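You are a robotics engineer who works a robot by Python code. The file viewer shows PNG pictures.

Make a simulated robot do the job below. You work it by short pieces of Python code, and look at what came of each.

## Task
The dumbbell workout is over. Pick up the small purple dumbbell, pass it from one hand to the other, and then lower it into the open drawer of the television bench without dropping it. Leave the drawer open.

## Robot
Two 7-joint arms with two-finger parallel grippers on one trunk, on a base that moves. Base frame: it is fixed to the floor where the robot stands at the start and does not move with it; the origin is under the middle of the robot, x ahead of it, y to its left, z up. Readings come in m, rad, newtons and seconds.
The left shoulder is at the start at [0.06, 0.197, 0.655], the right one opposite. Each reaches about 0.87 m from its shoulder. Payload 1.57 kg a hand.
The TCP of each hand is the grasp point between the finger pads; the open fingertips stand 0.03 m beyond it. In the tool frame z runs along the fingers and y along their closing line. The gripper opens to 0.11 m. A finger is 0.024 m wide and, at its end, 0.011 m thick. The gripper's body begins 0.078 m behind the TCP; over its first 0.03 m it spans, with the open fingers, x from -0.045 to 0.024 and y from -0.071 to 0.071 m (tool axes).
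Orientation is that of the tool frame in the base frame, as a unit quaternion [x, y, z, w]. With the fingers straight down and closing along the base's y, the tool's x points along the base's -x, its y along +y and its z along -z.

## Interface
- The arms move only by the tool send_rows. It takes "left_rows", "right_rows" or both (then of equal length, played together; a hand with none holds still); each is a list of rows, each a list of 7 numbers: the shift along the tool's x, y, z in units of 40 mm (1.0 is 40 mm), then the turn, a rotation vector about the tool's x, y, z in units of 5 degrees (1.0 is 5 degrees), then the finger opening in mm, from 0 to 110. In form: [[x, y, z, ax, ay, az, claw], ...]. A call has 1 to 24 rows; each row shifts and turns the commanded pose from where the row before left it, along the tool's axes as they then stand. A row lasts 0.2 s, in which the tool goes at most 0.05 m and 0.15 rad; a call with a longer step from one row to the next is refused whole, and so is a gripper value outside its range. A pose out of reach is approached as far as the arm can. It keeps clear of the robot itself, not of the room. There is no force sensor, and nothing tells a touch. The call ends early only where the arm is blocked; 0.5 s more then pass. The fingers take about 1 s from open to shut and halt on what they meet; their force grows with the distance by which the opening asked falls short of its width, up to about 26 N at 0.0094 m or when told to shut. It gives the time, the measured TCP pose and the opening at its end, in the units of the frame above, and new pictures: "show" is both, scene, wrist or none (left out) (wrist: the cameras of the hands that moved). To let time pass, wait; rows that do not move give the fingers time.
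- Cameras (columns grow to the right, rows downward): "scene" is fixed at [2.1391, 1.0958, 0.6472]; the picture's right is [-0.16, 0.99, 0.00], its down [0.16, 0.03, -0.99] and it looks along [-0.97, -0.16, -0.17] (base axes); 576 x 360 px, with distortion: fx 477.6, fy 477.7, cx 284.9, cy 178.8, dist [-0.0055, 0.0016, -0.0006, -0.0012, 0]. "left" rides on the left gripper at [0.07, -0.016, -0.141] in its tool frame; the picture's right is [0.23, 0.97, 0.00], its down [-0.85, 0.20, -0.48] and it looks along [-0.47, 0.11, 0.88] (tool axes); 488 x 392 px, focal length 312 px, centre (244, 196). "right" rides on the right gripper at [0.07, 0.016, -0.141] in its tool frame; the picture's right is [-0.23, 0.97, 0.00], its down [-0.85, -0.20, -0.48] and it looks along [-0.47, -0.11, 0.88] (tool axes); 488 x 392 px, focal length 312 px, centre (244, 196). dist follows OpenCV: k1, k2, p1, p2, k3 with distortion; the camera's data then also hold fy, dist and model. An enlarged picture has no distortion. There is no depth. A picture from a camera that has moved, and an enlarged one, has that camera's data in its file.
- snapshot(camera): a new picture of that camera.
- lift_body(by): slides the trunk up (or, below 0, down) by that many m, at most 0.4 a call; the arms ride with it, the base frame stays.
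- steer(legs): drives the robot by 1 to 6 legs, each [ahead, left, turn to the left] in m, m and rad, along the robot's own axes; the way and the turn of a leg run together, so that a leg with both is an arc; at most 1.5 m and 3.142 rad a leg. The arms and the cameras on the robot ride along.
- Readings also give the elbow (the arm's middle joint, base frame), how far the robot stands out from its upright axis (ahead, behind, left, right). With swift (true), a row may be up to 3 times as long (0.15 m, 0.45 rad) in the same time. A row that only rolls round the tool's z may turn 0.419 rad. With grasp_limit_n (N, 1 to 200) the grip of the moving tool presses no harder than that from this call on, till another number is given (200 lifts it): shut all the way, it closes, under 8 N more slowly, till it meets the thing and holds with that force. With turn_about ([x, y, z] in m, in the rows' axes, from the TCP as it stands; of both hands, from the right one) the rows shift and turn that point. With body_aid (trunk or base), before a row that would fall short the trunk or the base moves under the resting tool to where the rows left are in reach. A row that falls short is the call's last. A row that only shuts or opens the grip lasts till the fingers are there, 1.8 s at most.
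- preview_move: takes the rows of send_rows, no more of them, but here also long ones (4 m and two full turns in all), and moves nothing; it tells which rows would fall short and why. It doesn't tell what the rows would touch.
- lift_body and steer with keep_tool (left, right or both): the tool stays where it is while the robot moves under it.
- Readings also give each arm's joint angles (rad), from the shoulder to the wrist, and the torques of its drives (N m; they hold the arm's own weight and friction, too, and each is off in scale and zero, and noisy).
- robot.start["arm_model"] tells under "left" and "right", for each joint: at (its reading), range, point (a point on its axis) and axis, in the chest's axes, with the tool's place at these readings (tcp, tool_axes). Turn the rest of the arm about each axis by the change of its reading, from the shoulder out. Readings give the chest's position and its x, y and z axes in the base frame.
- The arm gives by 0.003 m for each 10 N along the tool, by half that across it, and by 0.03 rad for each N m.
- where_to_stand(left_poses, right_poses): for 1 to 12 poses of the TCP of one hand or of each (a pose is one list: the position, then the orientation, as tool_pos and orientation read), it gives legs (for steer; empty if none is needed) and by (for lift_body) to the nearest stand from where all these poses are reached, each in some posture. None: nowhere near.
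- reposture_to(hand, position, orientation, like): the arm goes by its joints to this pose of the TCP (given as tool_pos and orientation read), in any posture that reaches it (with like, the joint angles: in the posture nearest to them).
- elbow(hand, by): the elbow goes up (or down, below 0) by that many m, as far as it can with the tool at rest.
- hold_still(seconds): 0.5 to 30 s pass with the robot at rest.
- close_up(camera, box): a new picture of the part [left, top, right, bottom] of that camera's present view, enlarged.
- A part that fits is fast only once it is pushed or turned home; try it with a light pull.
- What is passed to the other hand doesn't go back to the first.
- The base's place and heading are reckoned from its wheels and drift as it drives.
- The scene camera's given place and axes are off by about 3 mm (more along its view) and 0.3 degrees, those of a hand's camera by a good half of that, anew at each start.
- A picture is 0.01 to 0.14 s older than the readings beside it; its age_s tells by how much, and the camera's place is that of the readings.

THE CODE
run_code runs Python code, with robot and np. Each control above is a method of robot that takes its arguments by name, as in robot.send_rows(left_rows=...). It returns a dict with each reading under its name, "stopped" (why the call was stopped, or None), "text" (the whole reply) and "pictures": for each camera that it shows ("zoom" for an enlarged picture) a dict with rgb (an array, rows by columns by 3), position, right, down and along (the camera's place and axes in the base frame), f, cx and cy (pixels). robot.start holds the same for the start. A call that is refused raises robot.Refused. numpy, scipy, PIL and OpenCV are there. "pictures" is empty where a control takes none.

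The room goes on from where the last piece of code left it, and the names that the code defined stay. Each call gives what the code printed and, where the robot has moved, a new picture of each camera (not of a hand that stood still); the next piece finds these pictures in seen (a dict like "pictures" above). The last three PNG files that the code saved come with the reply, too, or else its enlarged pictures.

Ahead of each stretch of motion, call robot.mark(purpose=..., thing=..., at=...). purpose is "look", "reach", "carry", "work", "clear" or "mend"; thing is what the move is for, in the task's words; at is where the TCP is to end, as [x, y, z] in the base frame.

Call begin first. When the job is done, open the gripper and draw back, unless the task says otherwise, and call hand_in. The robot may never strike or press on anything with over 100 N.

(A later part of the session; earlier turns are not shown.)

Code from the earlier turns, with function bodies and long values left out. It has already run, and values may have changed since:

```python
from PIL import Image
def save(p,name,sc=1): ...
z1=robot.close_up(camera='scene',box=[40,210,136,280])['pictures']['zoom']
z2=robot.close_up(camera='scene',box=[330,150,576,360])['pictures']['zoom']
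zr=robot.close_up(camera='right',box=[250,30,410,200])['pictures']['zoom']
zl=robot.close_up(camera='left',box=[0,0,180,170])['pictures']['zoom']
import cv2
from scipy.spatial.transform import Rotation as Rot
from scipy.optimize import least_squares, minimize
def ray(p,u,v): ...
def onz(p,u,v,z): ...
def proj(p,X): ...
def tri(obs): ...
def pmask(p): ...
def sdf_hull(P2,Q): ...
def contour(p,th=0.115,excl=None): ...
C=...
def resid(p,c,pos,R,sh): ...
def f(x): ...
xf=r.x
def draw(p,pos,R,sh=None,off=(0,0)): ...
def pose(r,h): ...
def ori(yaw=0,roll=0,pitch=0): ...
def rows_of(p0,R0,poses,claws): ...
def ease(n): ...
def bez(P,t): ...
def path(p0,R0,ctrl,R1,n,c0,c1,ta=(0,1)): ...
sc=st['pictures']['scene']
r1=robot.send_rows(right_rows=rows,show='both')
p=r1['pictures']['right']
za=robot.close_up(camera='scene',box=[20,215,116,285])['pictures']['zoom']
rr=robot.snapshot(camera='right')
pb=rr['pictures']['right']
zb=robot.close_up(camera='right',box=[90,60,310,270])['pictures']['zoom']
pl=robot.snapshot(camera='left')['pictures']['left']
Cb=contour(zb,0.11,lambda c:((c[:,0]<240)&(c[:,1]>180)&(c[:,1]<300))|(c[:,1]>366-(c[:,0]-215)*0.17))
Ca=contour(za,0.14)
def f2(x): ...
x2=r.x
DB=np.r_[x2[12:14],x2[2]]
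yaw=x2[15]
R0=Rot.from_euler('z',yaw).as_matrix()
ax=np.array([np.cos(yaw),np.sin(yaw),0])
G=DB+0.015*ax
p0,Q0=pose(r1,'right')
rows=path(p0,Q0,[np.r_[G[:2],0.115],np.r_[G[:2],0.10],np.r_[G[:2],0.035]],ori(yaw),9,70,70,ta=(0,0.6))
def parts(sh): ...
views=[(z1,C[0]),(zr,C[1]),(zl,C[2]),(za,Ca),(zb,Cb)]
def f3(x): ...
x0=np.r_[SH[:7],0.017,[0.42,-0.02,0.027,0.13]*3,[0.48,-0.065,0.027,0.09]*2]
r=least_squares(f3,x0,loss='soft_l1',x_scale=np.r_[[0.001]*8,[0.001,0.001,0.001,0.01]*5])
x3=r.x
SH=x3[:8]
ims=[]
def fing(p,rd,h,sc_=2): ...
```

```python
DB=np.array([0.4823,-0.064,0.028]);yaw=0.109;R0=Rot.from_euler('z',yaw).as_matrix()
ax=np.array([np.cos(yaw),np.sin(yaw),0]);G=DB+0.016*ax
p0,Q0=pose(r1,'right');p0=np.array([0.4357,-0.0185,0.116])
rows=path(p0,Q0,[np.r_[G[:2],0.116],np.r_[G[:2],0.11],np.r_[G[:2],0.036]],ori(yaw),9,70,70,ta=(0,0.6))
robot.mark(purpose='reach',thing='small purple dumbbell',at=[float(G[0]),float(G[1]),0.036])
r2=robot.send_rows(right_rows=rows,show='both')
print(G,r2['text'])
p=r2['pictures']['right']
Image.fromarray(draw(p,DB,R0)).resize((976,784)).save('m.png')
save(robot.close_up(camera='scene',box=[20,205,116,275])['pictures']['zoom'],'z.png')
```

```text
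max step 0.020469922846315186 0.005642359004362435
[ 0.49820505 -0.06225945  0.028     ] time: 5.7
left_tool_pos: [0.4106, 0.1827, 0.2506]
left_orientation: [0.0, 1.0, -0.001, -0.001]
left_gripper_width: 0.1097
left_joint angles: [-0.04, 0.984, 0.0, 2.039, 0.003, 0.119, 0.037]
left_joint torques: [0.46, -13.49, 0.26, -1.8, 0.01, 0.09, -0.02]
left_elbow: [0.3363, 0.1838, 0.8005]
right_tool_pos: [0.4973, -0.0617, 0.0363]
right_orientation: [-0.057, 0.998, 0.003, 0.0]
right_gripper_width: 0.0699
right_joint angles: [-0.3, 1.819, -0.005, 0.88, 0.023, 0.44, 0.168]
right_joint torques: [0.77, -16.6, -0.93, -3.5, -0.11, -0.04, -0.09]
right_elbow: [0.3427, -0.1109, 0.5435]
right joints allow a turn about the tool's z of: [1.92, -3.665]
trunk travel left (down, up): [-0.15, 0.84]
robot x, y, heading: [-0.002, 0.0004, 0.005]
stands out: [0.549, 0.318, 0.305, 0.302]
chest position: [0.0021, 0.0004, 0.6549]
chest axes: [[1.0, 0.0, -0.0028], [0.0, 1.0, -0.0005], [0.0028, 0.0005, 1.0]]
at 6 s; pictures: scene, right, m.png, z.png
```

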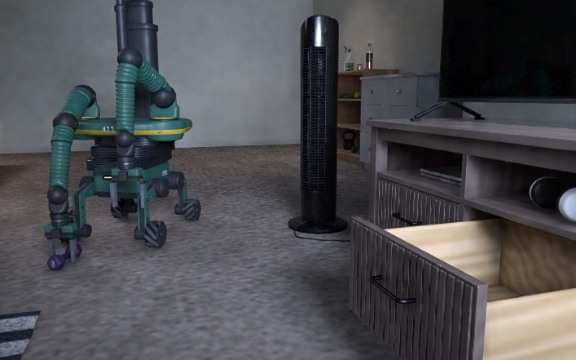

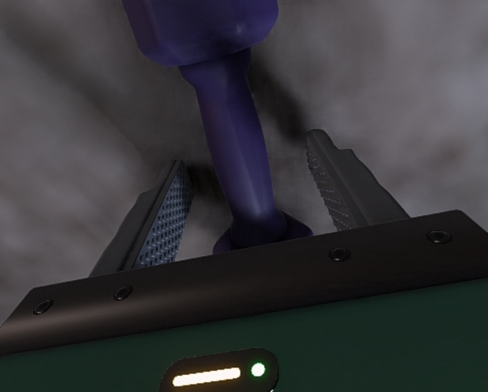

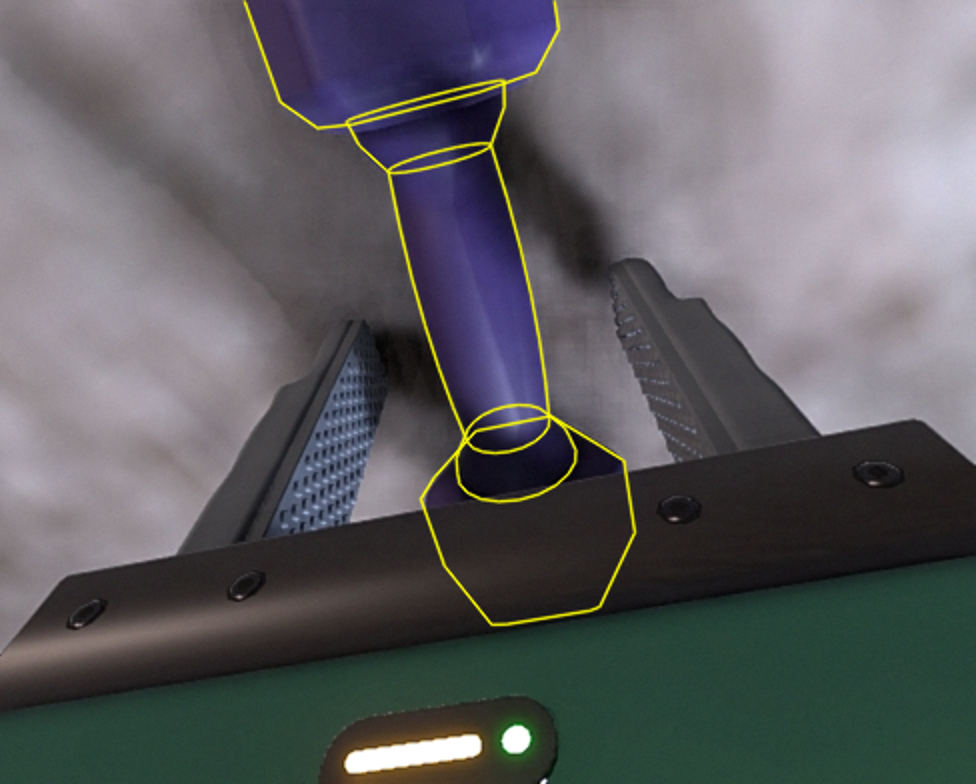

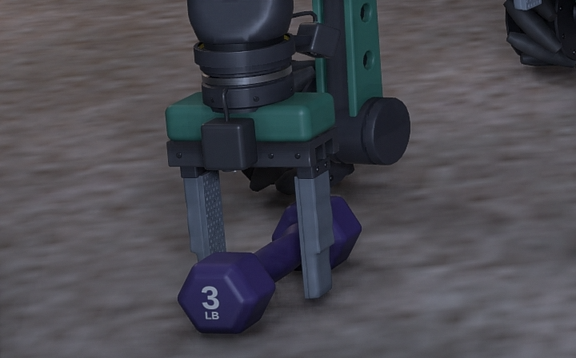

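```python
r3=robot.send_rows(right_rows=[[0,0,0,0,0,0,0]])
print(r3['right_gripper_width'],r3['right_tool_pos'],r3['stopped'])
assert 0.02<r3['right_gripper_width']<0.032
p0,Q0=pose(r3,'right')
robot.mark(purpose='carry',thing='small purple dumbbell',at=[float(p0[0]),float(p0[1]),0.106])
rows=path(p0,Q0,[p0+[0,0,0.07]],Q0,7,0,0)
r4=robot.send_rows(right_rows=rows,show='both')
print(r4['text'])
zc=robot.close_up(camera='scene',box=[20,190,116,260])['pictures']['zoom'];save(zc,'z.png',2)
```

```text
0.0268 [0.4985, -0.0627, 0.0356] None
max step 0.015576465376942019 0.0
time: 8.4
left_tool_pos: [0.4107, 0.1827, 0.2503]
left_orientation: [0.0, 1.0, -0.001, -0.002]
left_gripper_width: 0.1097
left_joint angles: [-0.04, 0.983, 0.0, 2.04, 0.003, 0.119, 0.037]
left_joint torques: [0.51, -13.76, 0.05, -1.72, 0.07, 0.05, -0.02]
left_elbow: [0.3363, 0.1838, 0.8005]
right_tool_pos: [0.4978, -0.0624, 0.1056]
right_orientation: [-0.057, 0.998, 0.003, 0.002]
right_gripper_width: 0.0268
right_joint angles: [-0.3, 1.55, -0.005, 1.222, 0.023, 0.363, 0.166]
right_joint torques: [0.13, -22.75, -0.95, -5.52, -0.05, 0.22, -0.03]
right_elbow: [0.3548, -0.1063, 0.627]
right joints allow a turn about the tool's z of: [1.396, -3.84]
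trunk travel left (down, up): [-0.15, 0.84]
robot x, y, heading: [-0.002, 0.0004, 0.005]
stands out: [0.548, 0.318, 0.305, 0.302]
chest position: [0.0035, 0.0007, 0.656]
chest axes: [[1.0, 0.0, -0.0043], [0.0, 1.0, -0.0003], [0.0043, 0.0003, 1.0]]
at 8 s; pictures: scene, right, z.png
```

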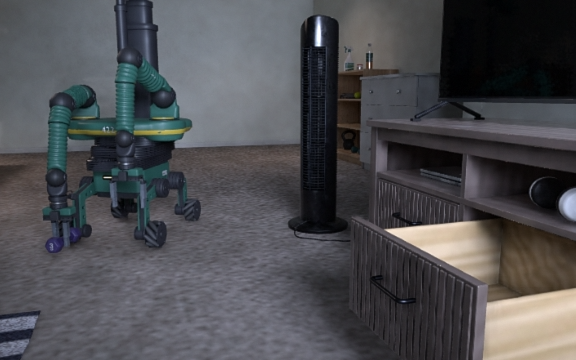

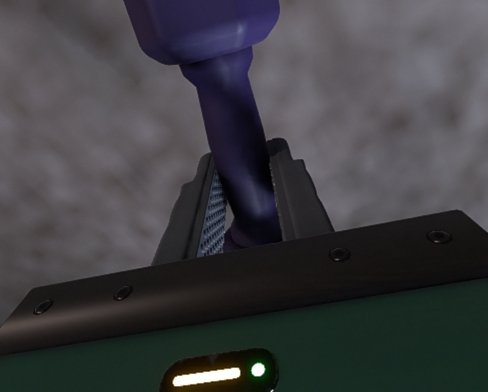

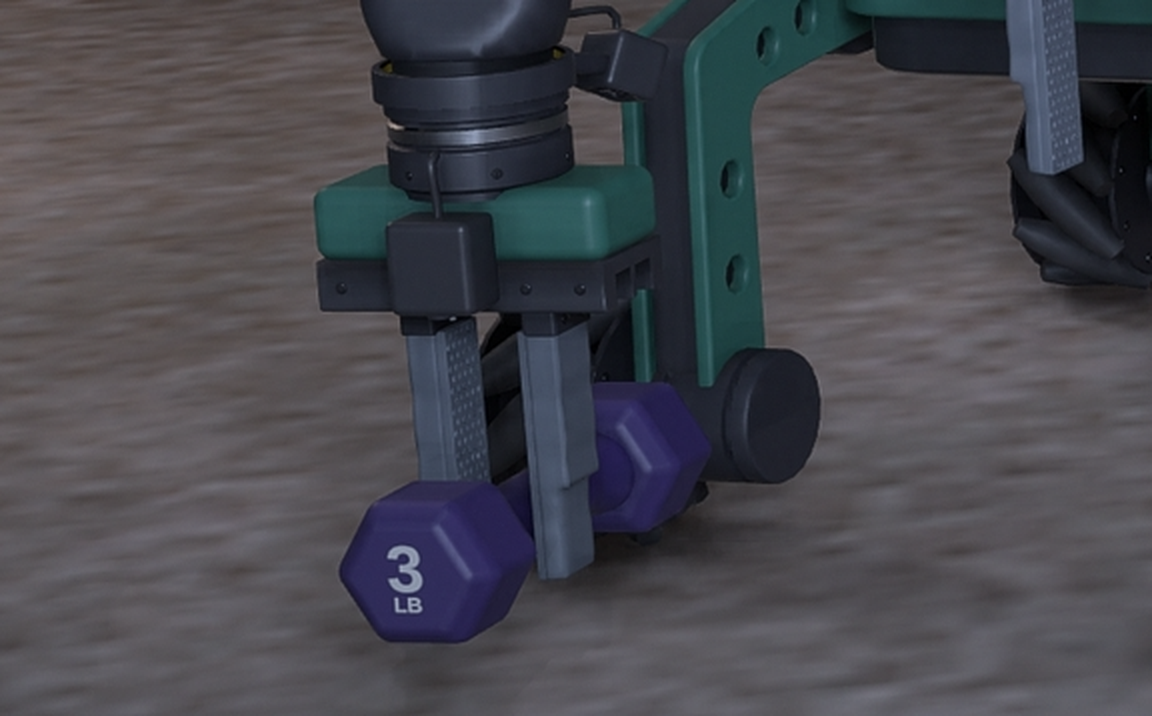

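```python
pR,QR=pose(r4,'right');pL,QL=pose(r4,'left')
HR=np.array([0.49,0.0,0.36]);QRh=ori(0,np.radians(60));QLh=ori(0,np.radians(-60))
hc=HR+QRh.apply([0,0,0.008])   # handle axis at the right fingers
HL=hc+[-0.032,0,0]-QLh.apply([0,0,0.004])
preL=HL-QLh.apply([0,0,0.075])
n=16
rowsR=path(pR,QR,[pR+[0,0,0.15],HR],QRh,n,0,0)
rowsL=path(pL,QL,[pL+[0.04,0,0.10],preL],QLh,n,110,70)
pv=robot.preview_move(right_rows=rowsR+[[0]*7]*3,left_rows=rowsL+[[0,0,0.625,0,0,0,70]]*3)
print(pv['text'],pv.keys(),HL,preL)
```

```text
max step 0.025849107279011907 0.10211554379392306
max step 0.018350005646110418 0.10195464085311563
every row is in reach dict_keys(['stopped', 'text', 'every row is in reach', 'pictures']) [0.458     0.0103923 0.358    ] [0.458      0.07534421 0.3955    ]
at 8 s; pictures: scene
```

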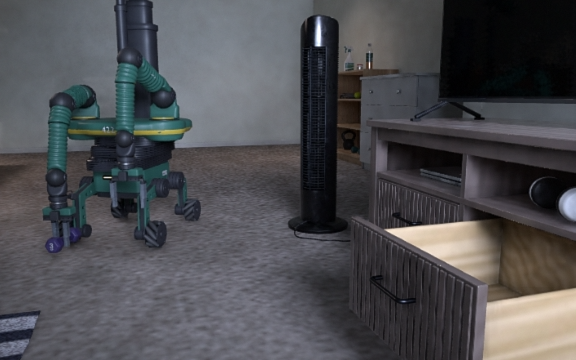

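```python
robot.mark(purpose='carry',thing='small purple dumbbell, to the other hand',at=[float(v) for v in HR])
r5=robot.send_rows(right_rows=rowsR,left_rows=rowsL,show='both')
print(r5['text'])
zc=robot.close_up(camera='scene',box=[10,95,154,195])['pictures']['zoom'];save(zc,'z.png',2)
```

```text
time: 12.7
left_tool_pos: [0.456, 0.075, 0.3981]
left_orientation: [0.002, 0.868, -0.496, 0.0]
left_gripper_width: 0.0703
left_joint angles: [0.93, 1.258, 0.888, 1.874, 0.19, 0.667, -0.532]
left_joint torques: [0.67, -12.97, 6.2, -0.65, 0.76, 0.54, 0.05]
left_elbow: [0.2612, 0.422, 0.7264]
right_tool_pos: [0.4907, 0.0006, 0.3599]
right_orientation: [0.004, 0.867, 0.497, 0.001]
right_gripper_width: 0.0268
right_joint angles: [0.724, 1.428, 0.918, 1.714, 0.122, 0.548, -0.428]
right_joint torques: [0.15, -15.69, 12.27, -0.04, 2.04, 1.77, 0.1]
right_elbow: [0.3127, -0.3826, 0.6748]
left joints allow a turn about the tool's z of: [3.491, -4.189]
right joints allow a turn about the tool's z of: [4.189, -3.491]
trunk travel left (down, up): [-0.15, 0.84]
robot x, y, heading: [-0.002, 0.0004, 0.005]
stands out: [0.545, 0.318, 0.504, 0.462]
chest position: [0.0028, -0.0003, 0.649]
chest axes: [[1.0, 0.0, -0.004], [0.0, 1.0, -0.0003], [0.004, 0.0003, 1.0]]
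at 13 s; pictures: scene, right, left, z.png
```

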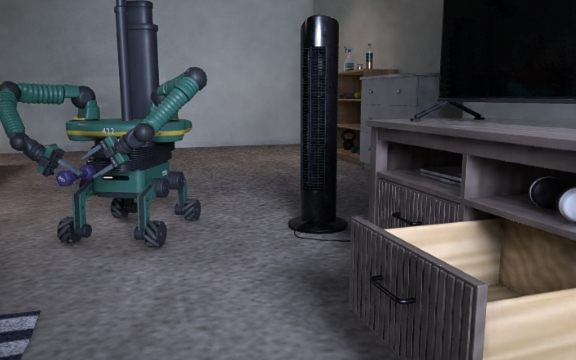

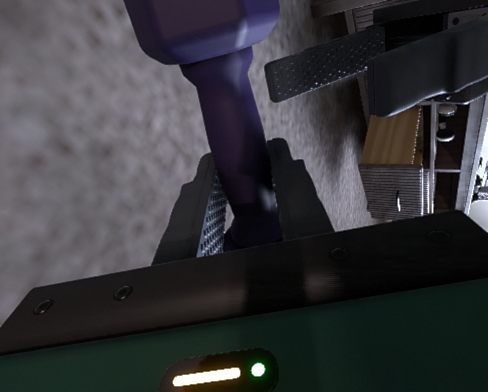

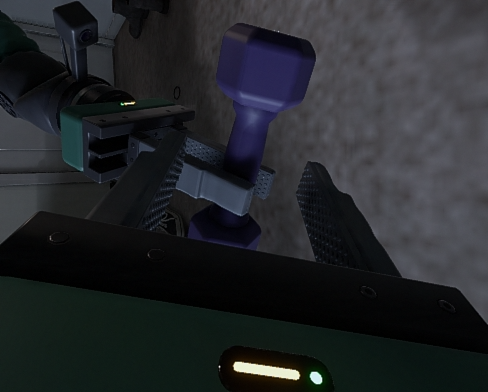

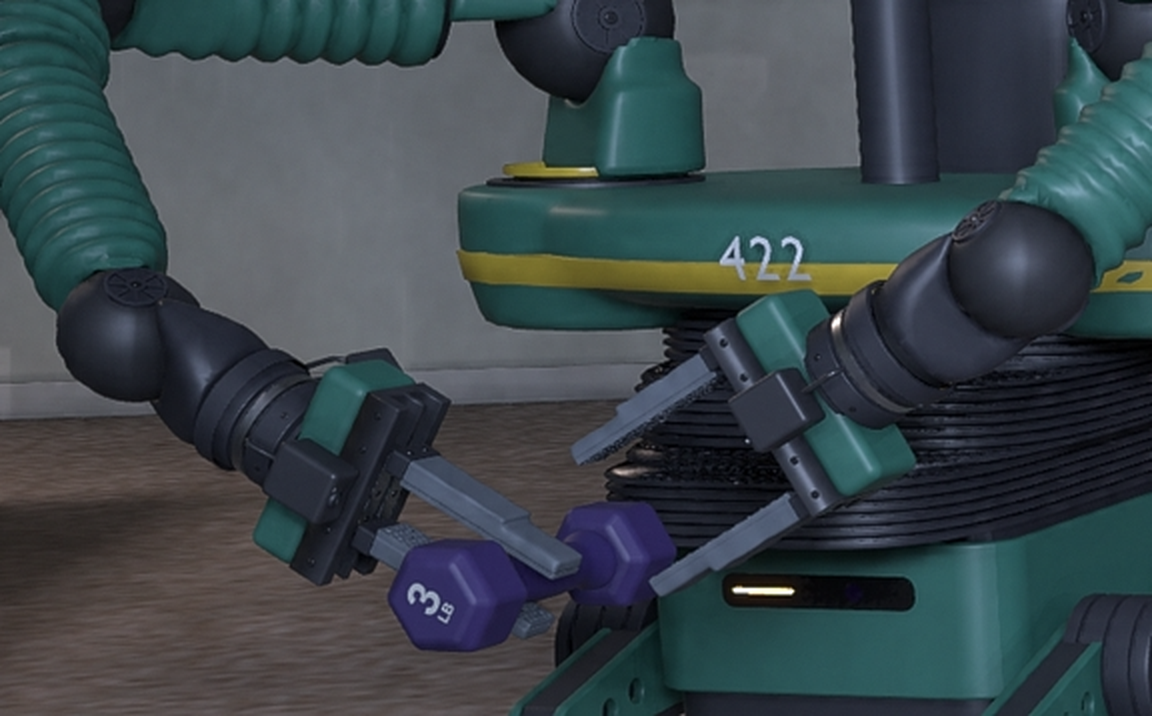

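```python
zL=robot.close_up(camera='left',box=[120,10,400,260])['pictures']['zoom']
zD=robot.close_up(camera='right',box=[345,90,488,230])['pictures']['zoom']
pR,QR=pose(r5,'right');pL,QL=pose(r5,'left')
# dumbbell in right tool frame (from grasp)
p3,Q3=pose(r3,'right')
dpos=Q3.inv().apply(DB-p3);dR=Q3.inv()*Rot.from_matrix(R0)
Dp=pR+QR.apply(dpos);DR=(QR*dR)
print(dpos,Dp)
cL=contour(zL,0.125);cL=cL[(cL[:,1]<190)]
def f4(x):
    R=(DR*Rot.from_rotvec(x[3:])).as_matrix()
    return np.r_[resid(zL,cL,Dp+x[:3],R,SH),x[:3]/0.003*2,x[3:]/0.02*2]
r=least_squares(f4,np.zeros(6),loss='soft_l1',x_scale=[0.001]*3+[0.01]*3);print(r.x.round(4),np.std(r.fun))
im=draw(zL,Dp+r.x[:3],(DR*Rot.from_rotvec(r.x[3:])).as_matrix());zz=dict(zL);zz['rgb']=(im/1.5).astype(np.uint8)
Image.fromarray(fing(zz,r5,'right')).save('m.png')
Image.fromarray(np.clip(zD['rgb']*1.5,0,255).astype(np.uint8)).resize((976,784),Image.LANCZOS).save('zD.png')
save(z2,'z2.png',2)
print('dumbbell in left tool frame',QL.inv().apply(Dp+r.x[:3]-pL),QL.inv().apply(Dp-pL))
```

```text
[0.01622919 0.00052165 0.00763093] [0.47451809 0.00757718 0.35653032]
[ 0.0014  0.0002  0.0005 -0.016  -0.0012 -0.0029] 5.729439774385685
dumbbell in left tool frame [-0.02010784  0.00130237  0.07873227] [-0.01866965  0.00164843  0.07915505]
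at 13 s; pictures: m.png, zD.png, z2.png
```

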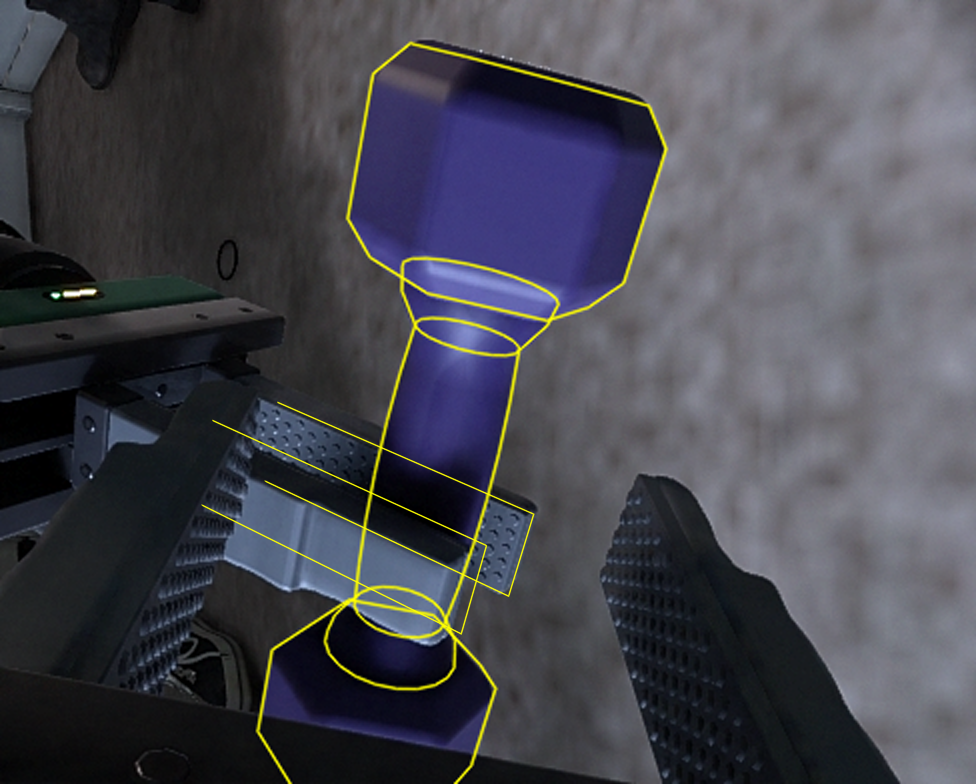

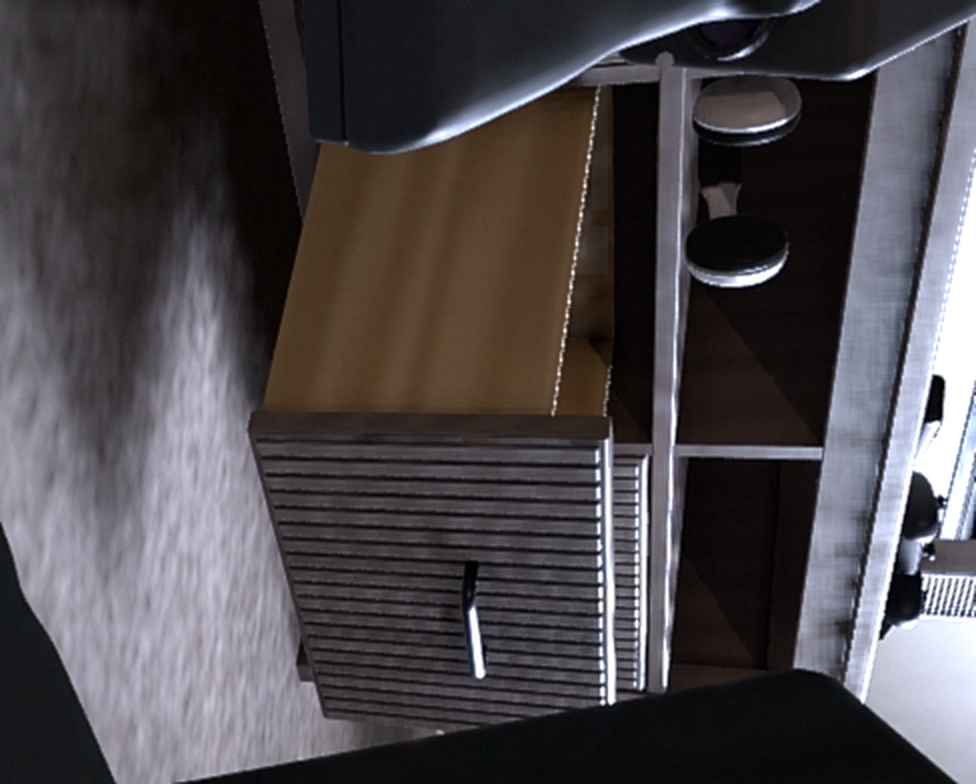

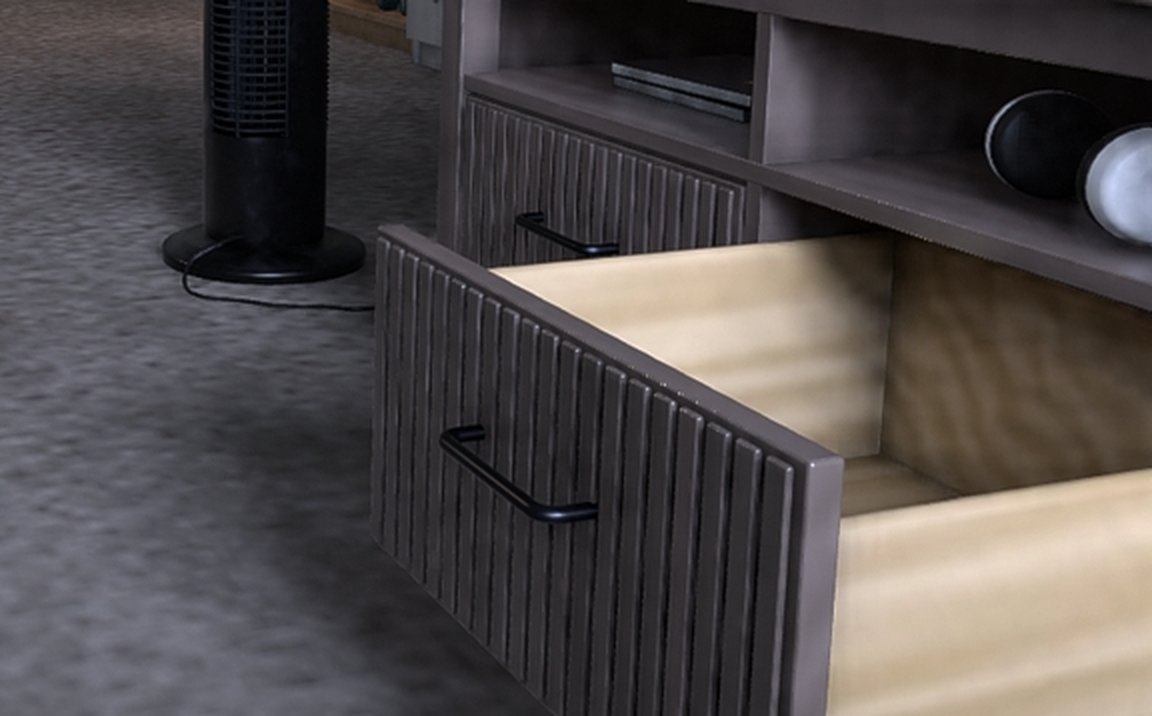

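```python
h=lambda p,u,v:(p,u/2-0.25,v/2-0.25)
TLo=tri([h(z2,378,228),h(zD,610,438)]);TLi=tri([h(z2,400,224),h(zD,610,418)]);BLo=tri([h(z2,372,538),h(zD,251,433)]);TRo=tri([h(z2,808,463),h(zD,614,705)])
for nme,t in zip('TLo TLi BLo TRo'.split(),(TLo,TLi,BLo,TRo)):print(nme,t[0].round(4),np.round(t[1],4))
print('BRo',onz(*h(zD,324,716),BLo[0][2]),'TRo',onz(*h(z2,808,463),TLo[0][2]))
d=np.array([-0.003,0.0014,0.076])
rows=path(pL,QL,[pL+QL.apply([d[0],d[1],0.03]),pL+QL.apply(d)],QL,7,70,60)
robot.mark(purpose='reach',thing='small purple dumbbell, in the right hand',at=[float(v) for v in pL+QL.apply(d)])
r6=robot.send_rows(left_rows=rows,show='both')
print(r6['text'])
zc=robot.close_up(camera='scene',box=[35,135,131,200])['pictures']['zoom'];save(zc,'z.png',2)
save(robot.snapshot(camera='right')['pictures']['right'],'r.png',2)
pR,QR=pose(r6,'right');pL,QL=pose(r6,'left')
print('dumbbell in left',QL.inv().apply(pR+QR.apply(dpos)-pL))
```

```text
TLo [1.0312 1.0764 0.3725] [0.0011 0.0011]
TLi [1.0233 1.0911 0.3725] [0.0004 0.0004]
BLo [1.032  1.0773 0.1434] [0.0003 0.0003]
TRo [1.3914 1.2823 0.3653] [0.0071 0.0071]
BRo [1.4170429  1.26590956 0.14339142] TRo [1.4290926  1.27163841 0.37246644]
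max step 0.016927628307051974 0.0
time: 14.4
left_tool_pos: [0.4602, 0.0098, 0.3583]
left_orientation: [0.0, 0.865, -0.501, -0.001]
left_gripper_width: 0.0606
left_joint angles: [0.784, 1.393, 0.88, 1.834, 0.201, 0.511, -0.541]
left_joint torques: [0.58, -12.88, 6.91, -0.6, 0.62, 0.63, 0.04]
left_elbow: [0.2986, 0.3973, 0.6832]
right_tool_pos: [0.4907, 0.0005, 0.3598]
right_orientation: [0.004, 0.867, 0.497, 0.001]
right_gripper_width: 0.0268
right_joint angles: [0.724, 1.426, 0.918, 1.716, 0.122, 0.548, -0.428]
right_joint torques: [0.62, -15.24, 12.48, -0.05, 1.98, 1.85, 0.07]
right_elbow: [0.3127, -0.3826, 0.6748]
left joints allow a turn about the tool's z of: [3.491, -4.189]
trunk travel left (down, up): [-0.146, 0.844]
robot x, y, heading: [-0.002, 0.0004, 0.005]
stands out: [0.545, 0.318, 0.477, 0.462]
chest position: [0.0029, -0.0005, 0.649]
chest axes: [[1.0, 0.0001, -0.0041], [-0.0001, 1.0, -0.0001], [0.0041, 0.0001, 1.0]]
dumbbell in left [-0.01432363  0.00045155  0.00292039]
at 14 s; pictures: scene, left, z.png, r.png
```

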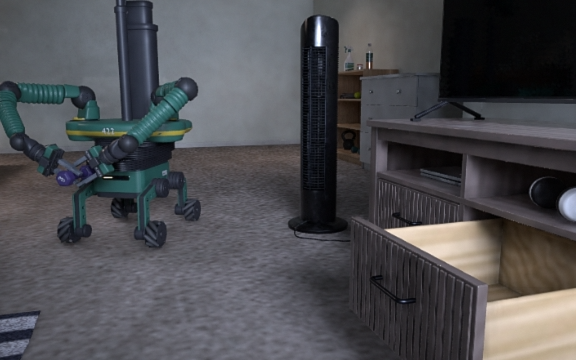

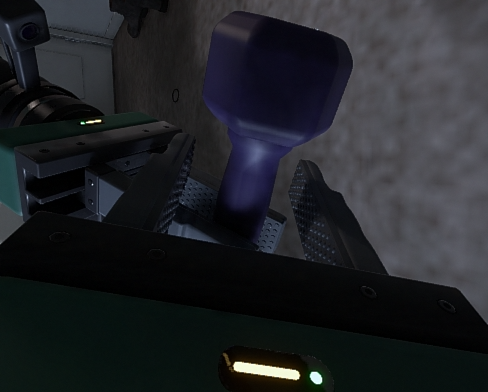

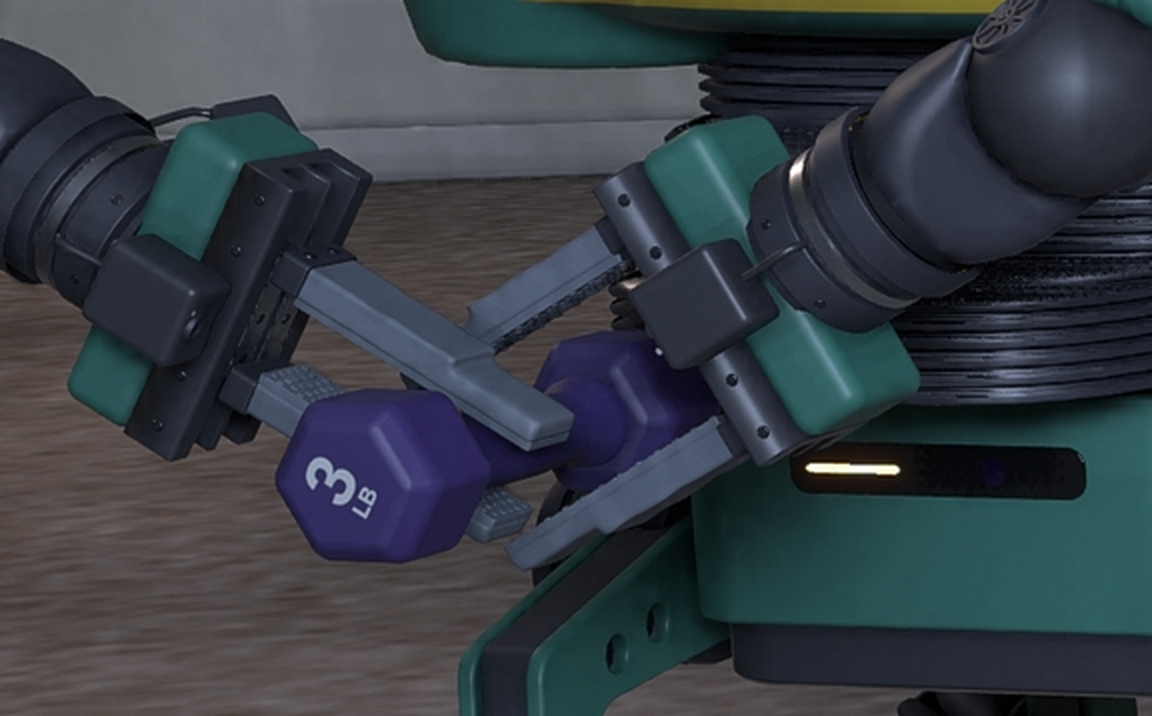

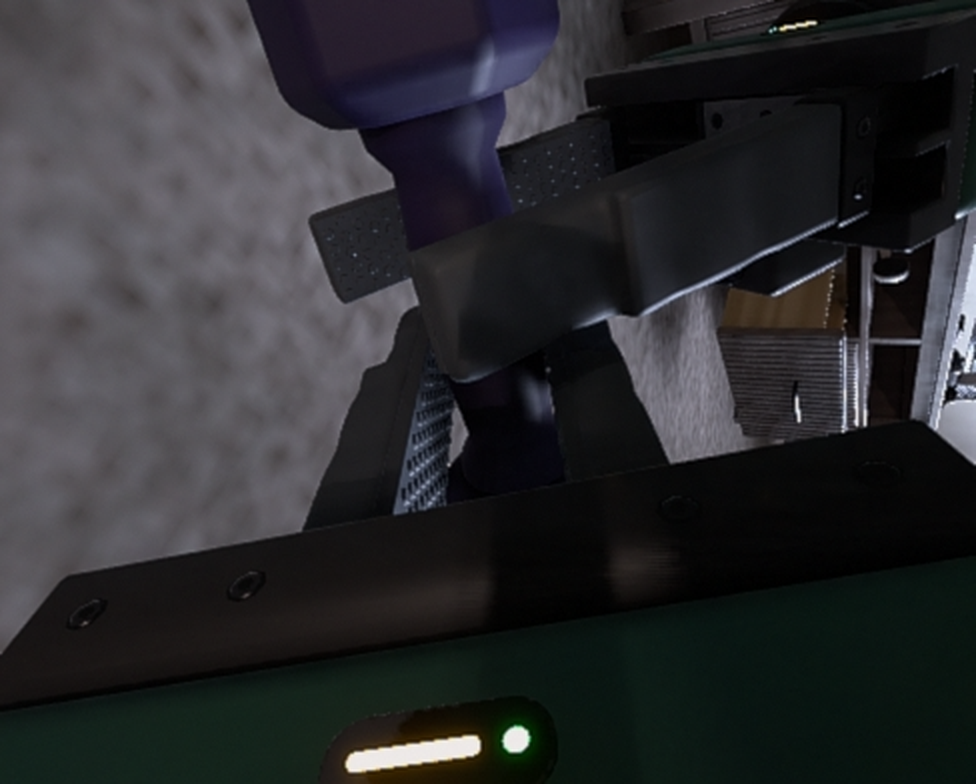

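```python
r7=robot.send_rows(left_rows=[[0,0,0,0,0,0,0]],show='both')
print(r7['text'])
zc=robot.close_up(camera='scene',box=[35,135,131,200])['pictures']['zoom'];save(zc,'z.png',2)
save(robot.snapshot(camera='right')['pictures']['right'],'r.png',2)
```

```text
time: 15.8
left_tool_pos: [0.4603, 0.0103, 0.3578]
left_orientation: [0.0, 0.866, -0.499, 0.0]
left_gripper_width: 0.0264
left_joint angles: [0.785, 1.391, 0.88, 1.838, 0.199, 0.506, -0.541]
left_joint torques: [-1.05, -13.74, 9.03, 0.94, 1.02, 1.72, -0.07]
left_elbow: [0.2958, 0.3965, 0.6811]
right_tool_pos: [0.4911, 0.0, 0.3605]
right_orientation: [0.004, 0.867, 0.498, -0.001]
right_gripper_width: 0.0268
right_joint angles: [0.726, 1.424, 0.918, 1.716, 0.124, 0.553, -0.424]
right_joint torques: [0.33, -14.81, 10.11, -1.2, 1.42, 0.97, 0.11]
right_elbow: [0.3108, -0.3804, 0.6735]
left joints allow a turn about the tool's z of: [3.491, -4.189]
trunk travel left (down, up): [-0.146, 0.844]
robot x, y, heading: [-0.002, 0.0004, 0.005]
stands out: [0.545, 0.318, 0.477, 0.462]
chest position: [0.0029, -0.0004, 0.649]
chest axes: [[1.0, 0.0, -0.0041], [0.0, 1.0, -0.0001], [0.0041, 0.0001, 1.0]]
at 16 s; pictures: scene, left, z.png, r.png
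```

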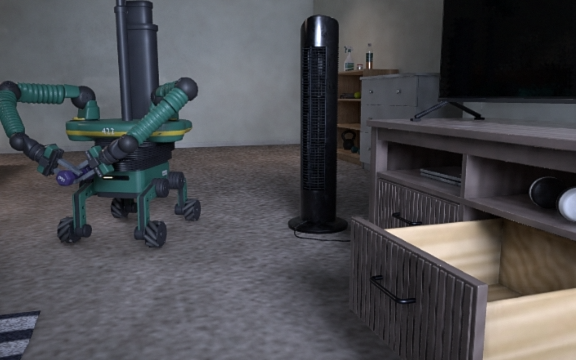

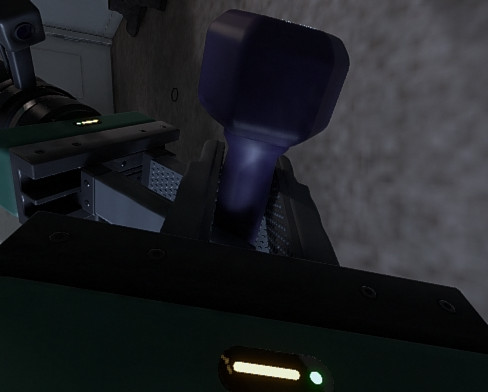

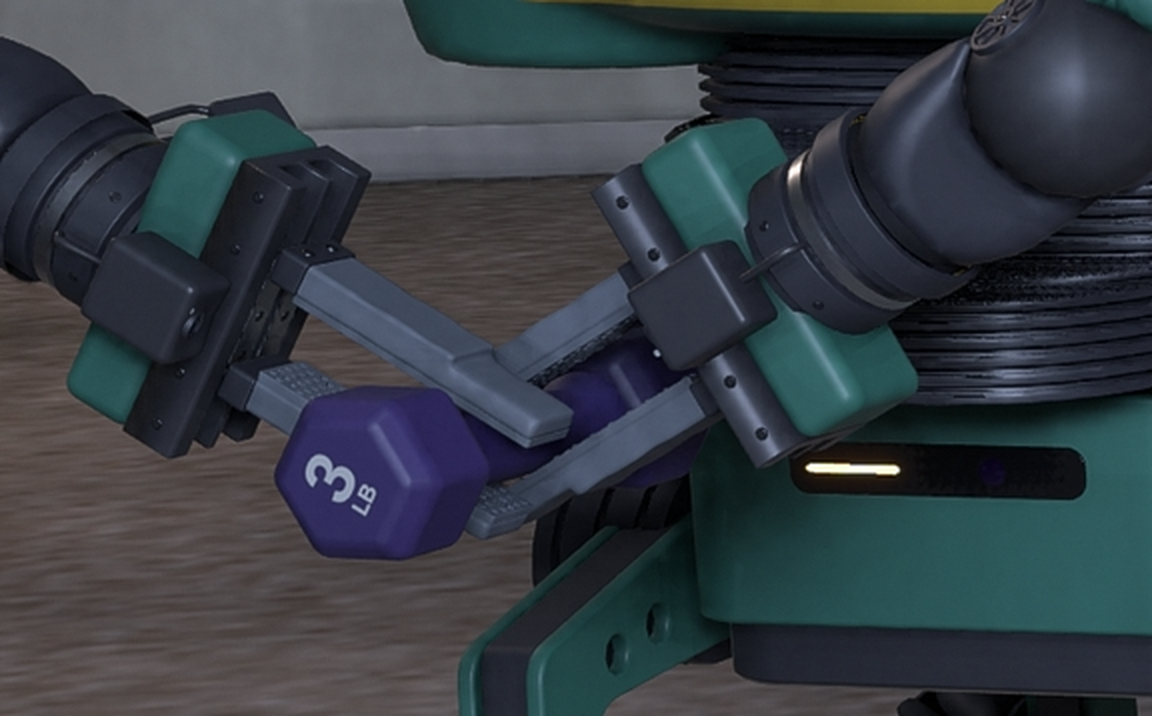

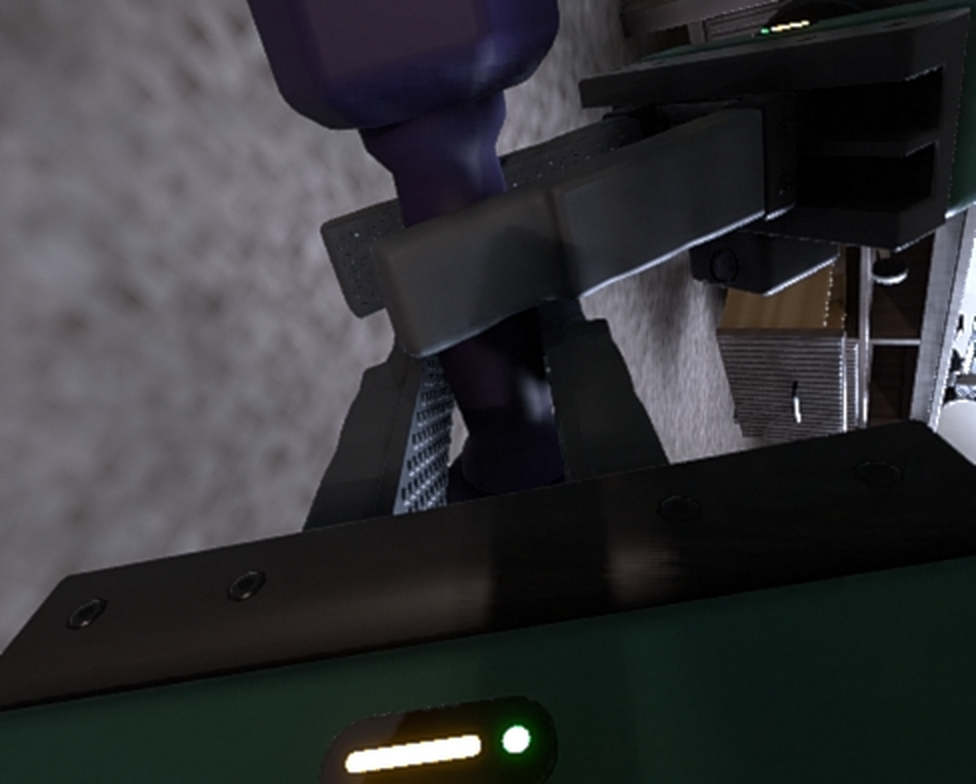

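```python
robot.mark(purpose='clear',thing='small purple dumbbell, passed to the left hand',at=[0.37,-0.2,0.33])
r8=robot.send_rows(right_rows=[[0,0,0,0,0,0,64]],show='both')
print(r8['text'])
zc=robot.close_up(camera='scene',box=[35,135,131,200])['pictures']['zoom'];save(zc,'z.png',2)
O=TLo[0].copy();O[2]=0
psi=np.arctan2(0.1925,0.392);U=np.array([np.cos(psi),np.sin(psi),0]);N=np.array([-U[1],U[0],0])
tob=lambda X:np.array([(X-O)@U,(X-O)@N,X[2]]).round(4)
def onplane(obs,nrm,c):
    o,d=ray(*obs);return o+d*(c-(o-O)@nrm)/(d@nrm)
print('psi',np.degrees(psi))
print('TRo',tob(onplane(h(z2,808,463),N,0)),'TRi',tob(onz(*h(z2,843,459),0.3725)))
for nme,uv in dict(back_bottom=(880,455),back_top=(895,233),side_top_a=(495,268),side_top_b=(760,243)).items():
    print(nme,tob(onplane(h(z2,*uv),U,0.02)))
print('divider',tob(onplane(h(z2,762,165),U,0.0)),tob(onplane(h(z2,762,15),U,0.0)))
print('side in zD',[tob(onplane(h(zD,*uv),U,0.008)) for uv in [(264,408),(320,145),(555,412),(598,88)]])
print('shelf edge',tob(onplane(h(zD,660,75),U,0.0)),tob(onplane(h(zD,655,450),U,0.445)))
print('rug',tob(onz(sc,40,312,0)),tob(onz(sc,22,359,0)),'robot',tob(np.zeros(3)),'fan',tob(onz(sc,318,227,0)))
```

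```text
time: 16.6
left_tool_pos: [0.4599, 0.0094, 0.3564]
left_orientation: [0.0, 0.866, -0.501, -0.002]
left_gripper_width: 0.0264
left_joint angles: [0.78, 1.395, 0.878, 1.834, 0.199, 0.508, -0.539]
left_joint torques: [0.69, -14.86, 12.66, 1.08, 1.58, 2.02, -0.19]
left_elbow: [0.2982, 0.395, 0.6822]
right_tool_pos: [0.4927, 0.001, 0.361]
right_orientation: [0.005, 0.867, 0.498, -0.001]
right_gripper_width: 0.0636
right_joint angles: [0.723, 1.426, 0.916, 1.709, 0.126, 0.555, -0.424]
right_joint torques: [0.49, -12.88, 6.64, -0.82, 0.41, 0.51, -0.05]
right_elbow: [0.3104, -0.3796, 0.6754]
right joints allow a turn about the tool's z of: [4.189, -3.491]
trunk travel left (down, up): [-0.146, 0.844]
robot x, y, heading: [-0.002, 0.0004, 0.005]
stands out: [0.546, 0.318, 0.476, 0.462]
chest position: [0.0029, -0.0004, 0.649]
chest axes: [[1.0, 0.0, -0.0042], [0.0, 1.0, -0.0001], [0.0042, 0.0001, 1.0]]
psi 26.154335778312916
TRo [0.4431 0.     0.3724] TRi [0.444  0.0176 0.3725]
back_bottom [0.02   0.4228 0.1633]
back_top [0.02   0.4205 0.3414]
side_top_a [0.02   0.0807 0.3415]
side_top_b [0.02   0.2994 0.3428]
divider [-0.      0.3124  0.3968] [-0.      0.3041  0.5098]
side in zD [array([0.008 , 0.029 , 0.1469]), array([0.008 , 0.296 , 0.1447]), array([0.008 , 0.0277, 0.3384]), array([0.008 , 0.3361, 0.3378])]
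shelf edge [-0.      0.3362  0.3782] [0.445  0.3191 0.381 ]
rug [-0.5357 -0.7872  0.    ] [-0.252  -0.7793  0.    ] robot [-1.4    -0.5116  0.    ] fan [-1.2095  0.3824  0.    ]
at 17 s; pictures: scene, right, z.png
```

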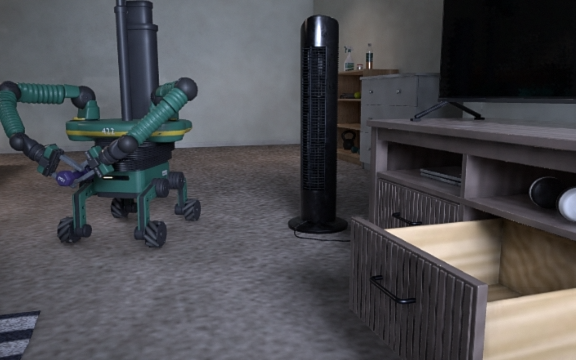

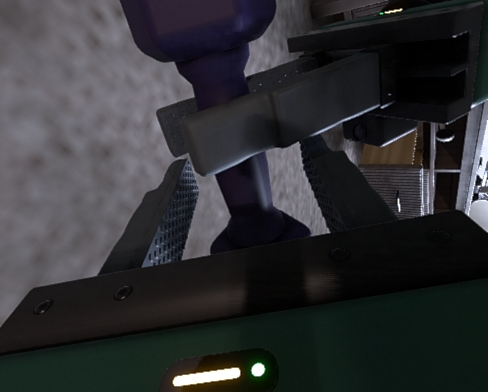

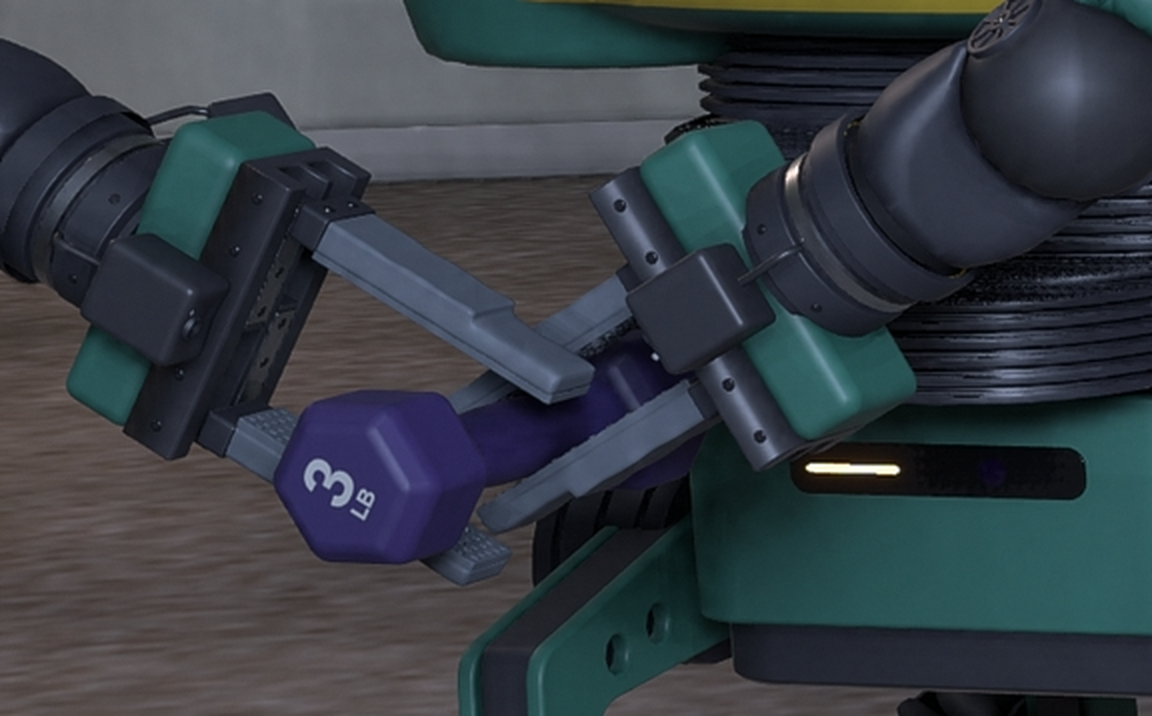

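```python
pR,QR=pose(r8,'right');pL,QL=pose(r8,'left')
n=18
rowsR=path(pR,QR,[pR+QR.apply([0,0,-0.12]),pR+QR.apply([0,0,-0.19]),[0.37,-0.19,0.33]],ori(0),n,64,64,ta=(0.25,1))
CL=np.array([0.45,0.27,0.47])
rowsL=[[0]*7]*3+path(pL,QL,[pL+[0,0.10,0.07],CL],ori(0),n-3,0,0)
pv=robot.preview_move(right_rows=rowsR,left_rows=rowsL);print(pv['text'])
if pv['text'].startswith('every row'):
    robot.mark(purpose='carry',thing='small purple dumbbell',at=[float(v) for v in CL])
    r9=robot.send_rows(right_rows=rowsR,left_rows=rowsL,show='both')
    print(r9['text'])
```

```text
max step 0.02335297072815358 0.12072061197335718
max step 0.03006007167959268 0.10964628900869688
every row is in reach
time: 21.3
left_tool_pos: [0.45, 0.2693, 0.4723]
left_orientation: [-0.001, 1.0, 0.0, 0.001]
left_gripper_width: 0.0264
left_joint angles: [0.504, 0.436, 0.38, 1.981, -0.23, 0.759, 0.014]
left_joint torques: [-0.06, -15.52, 1.48, -9.0, -0.08, -0.09, 0.03]
left_elbow: [0.2062, 0.2652, 0.9191]
right_tool_pos: [0.3708, -0.1905, 0.3287]
right_orientation: [0.0, 1.0, 0.001, 0.003]
right_gripper_width: 0.0636
right_joint angles: [0.07, 0.667, 0.089, 2.309, -0.307, 0.168, 0.304]
right_joint torques: [0.29, -11.25, -0.46, -2.41, -0.08, 0.02, -0.04]
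right_elbow: [0.2806, -0.2077, 0.8707]
left joints allow a turn about the tool's z of: [3.665, -3.665]
right joints allow a turn about the tool's z of: [3.84, -4.189]
trunk travel left (down, up): [-0.146, 0.844]
robot x, y, heading: [-0.002, 0.0004, 0.005]
stands out: [0.495, 0.319, 0.326, 0.302]
chest position: [0.0014, 0.0011, 0.6503]
chest axes: [[1.0, 0.0, -0.0037], [0.0, 1.0, -0.0013], [0.0037, 0.0013, 1.0]]
at 21 s; pictures: scene, right, left
```

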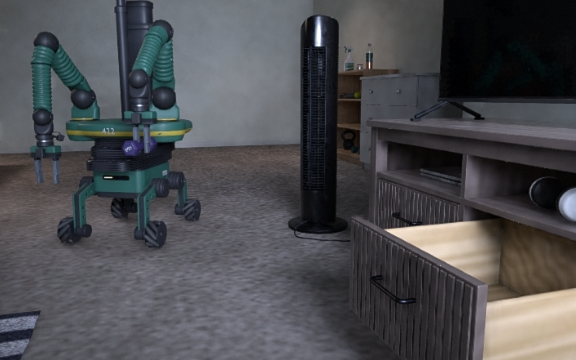

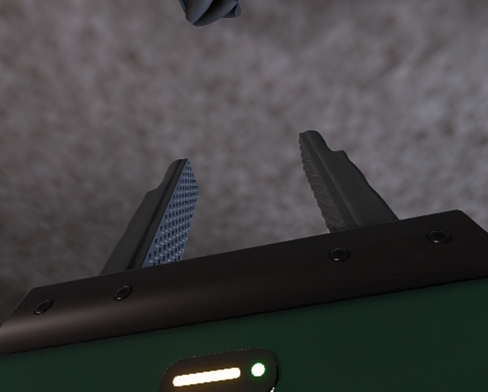

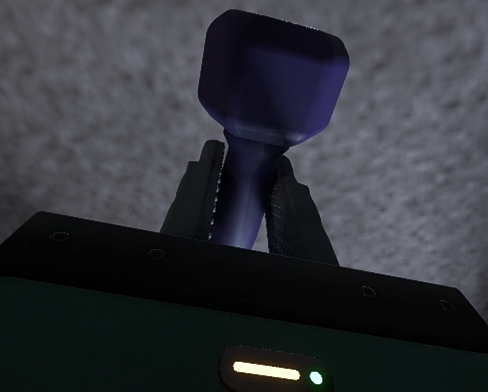

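```python
B=lambda u,n_,z=0:O+u*U+n_*N+[0,0,z]
x0_,y0_,h0=r9['robot x, y, heading']
th=psi-h0
W=Rot.from_euler('z',-h0).apply(B(-0.86,-0.44)-[x0_,y0_,0])[:2]
V=np.array([[np.sin(th)/th,-(1-np.cos(th))/th],[(1-np.cos(th))/th,np.sin(th)/th]])
a=np.linalg.solve(V,W)
legs=[[float(a[0]),float(a[1]),float(th)],[0.74,0.0,0.0]]
print(legs)
endt=B(-0.12+0.45,-0.44+0.27,0.47)
robot.mark(purpose='carry',thing='small purple dumbbell, to the open drawer',at=[float(v) for v in endt])
r10=robot.steer(legs=legs)
print(r10['text'])
print(tob(np.r_[r10['robot x, y, heading'][:2],0]),tob(np.array(r10['left_tool_pos'])))
pl=robot.snapshot(camera='left')['pictures']['left'];save(pl,'l.png',2);save(r10['pictures']['scene'],'sc.png',2)
```

```text
[[0.5165264377970793, 0.19147161784117836, 0.4514792730037141], [0.74, 0.0, 0.0]]
time: 28.0
left_tool_pos: [1.3984, 1.0537, 0.472]
left_orientation: [-0.223, 0.975, 0.002, 0.002]
left_gripper_width: 0.0264
left_joint angles: [0.503, 0.435, 0.379, 1.984, -0.234, 0.754, 0.016]
left_joint torques: [0.26, -16.3, 1.76, -8.72, 0.01, -0.04, 0.04]
left_elbow: [1.1815, 0.9433, 0.9191]
right_tool_pos: [1.525, 0.6032, 0.3282]
right_orientation: [-0.221, 0.975, 0.0, -0.001]
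right_gripper_width: 0.0636
right_joint angles: [0.063, 0.668, 0.087, 2.304, -0.307, 0.175, 0.307]
right_joint torques: [0.05, -11.13, -0.36, -1.94, -0.07, -0.04, -0.05]
right_elbow: [1.455, 0.5516, 0.8713]
trunk travel left (down, up): [-0.146, 0.844]
robot x, y, heading: [1.1122, 0.6172, 0.45]
stands out: [0.495, 0.324, 0.326, 0.306]
chest position: [1.1108, 0.6187, 0.6502]
chest axes: [[0.9019, 0.4319, -0.0044], [-0.4319, 0.9019, -0.0013], [0.0034, 0.0031, 1.0]]
[-0.1297 -0.4479  0.    ] [ 0.3196 -0.1822  0.472 ]
at 28 s; pictures: scene, right, left, l.png, sc.png
```

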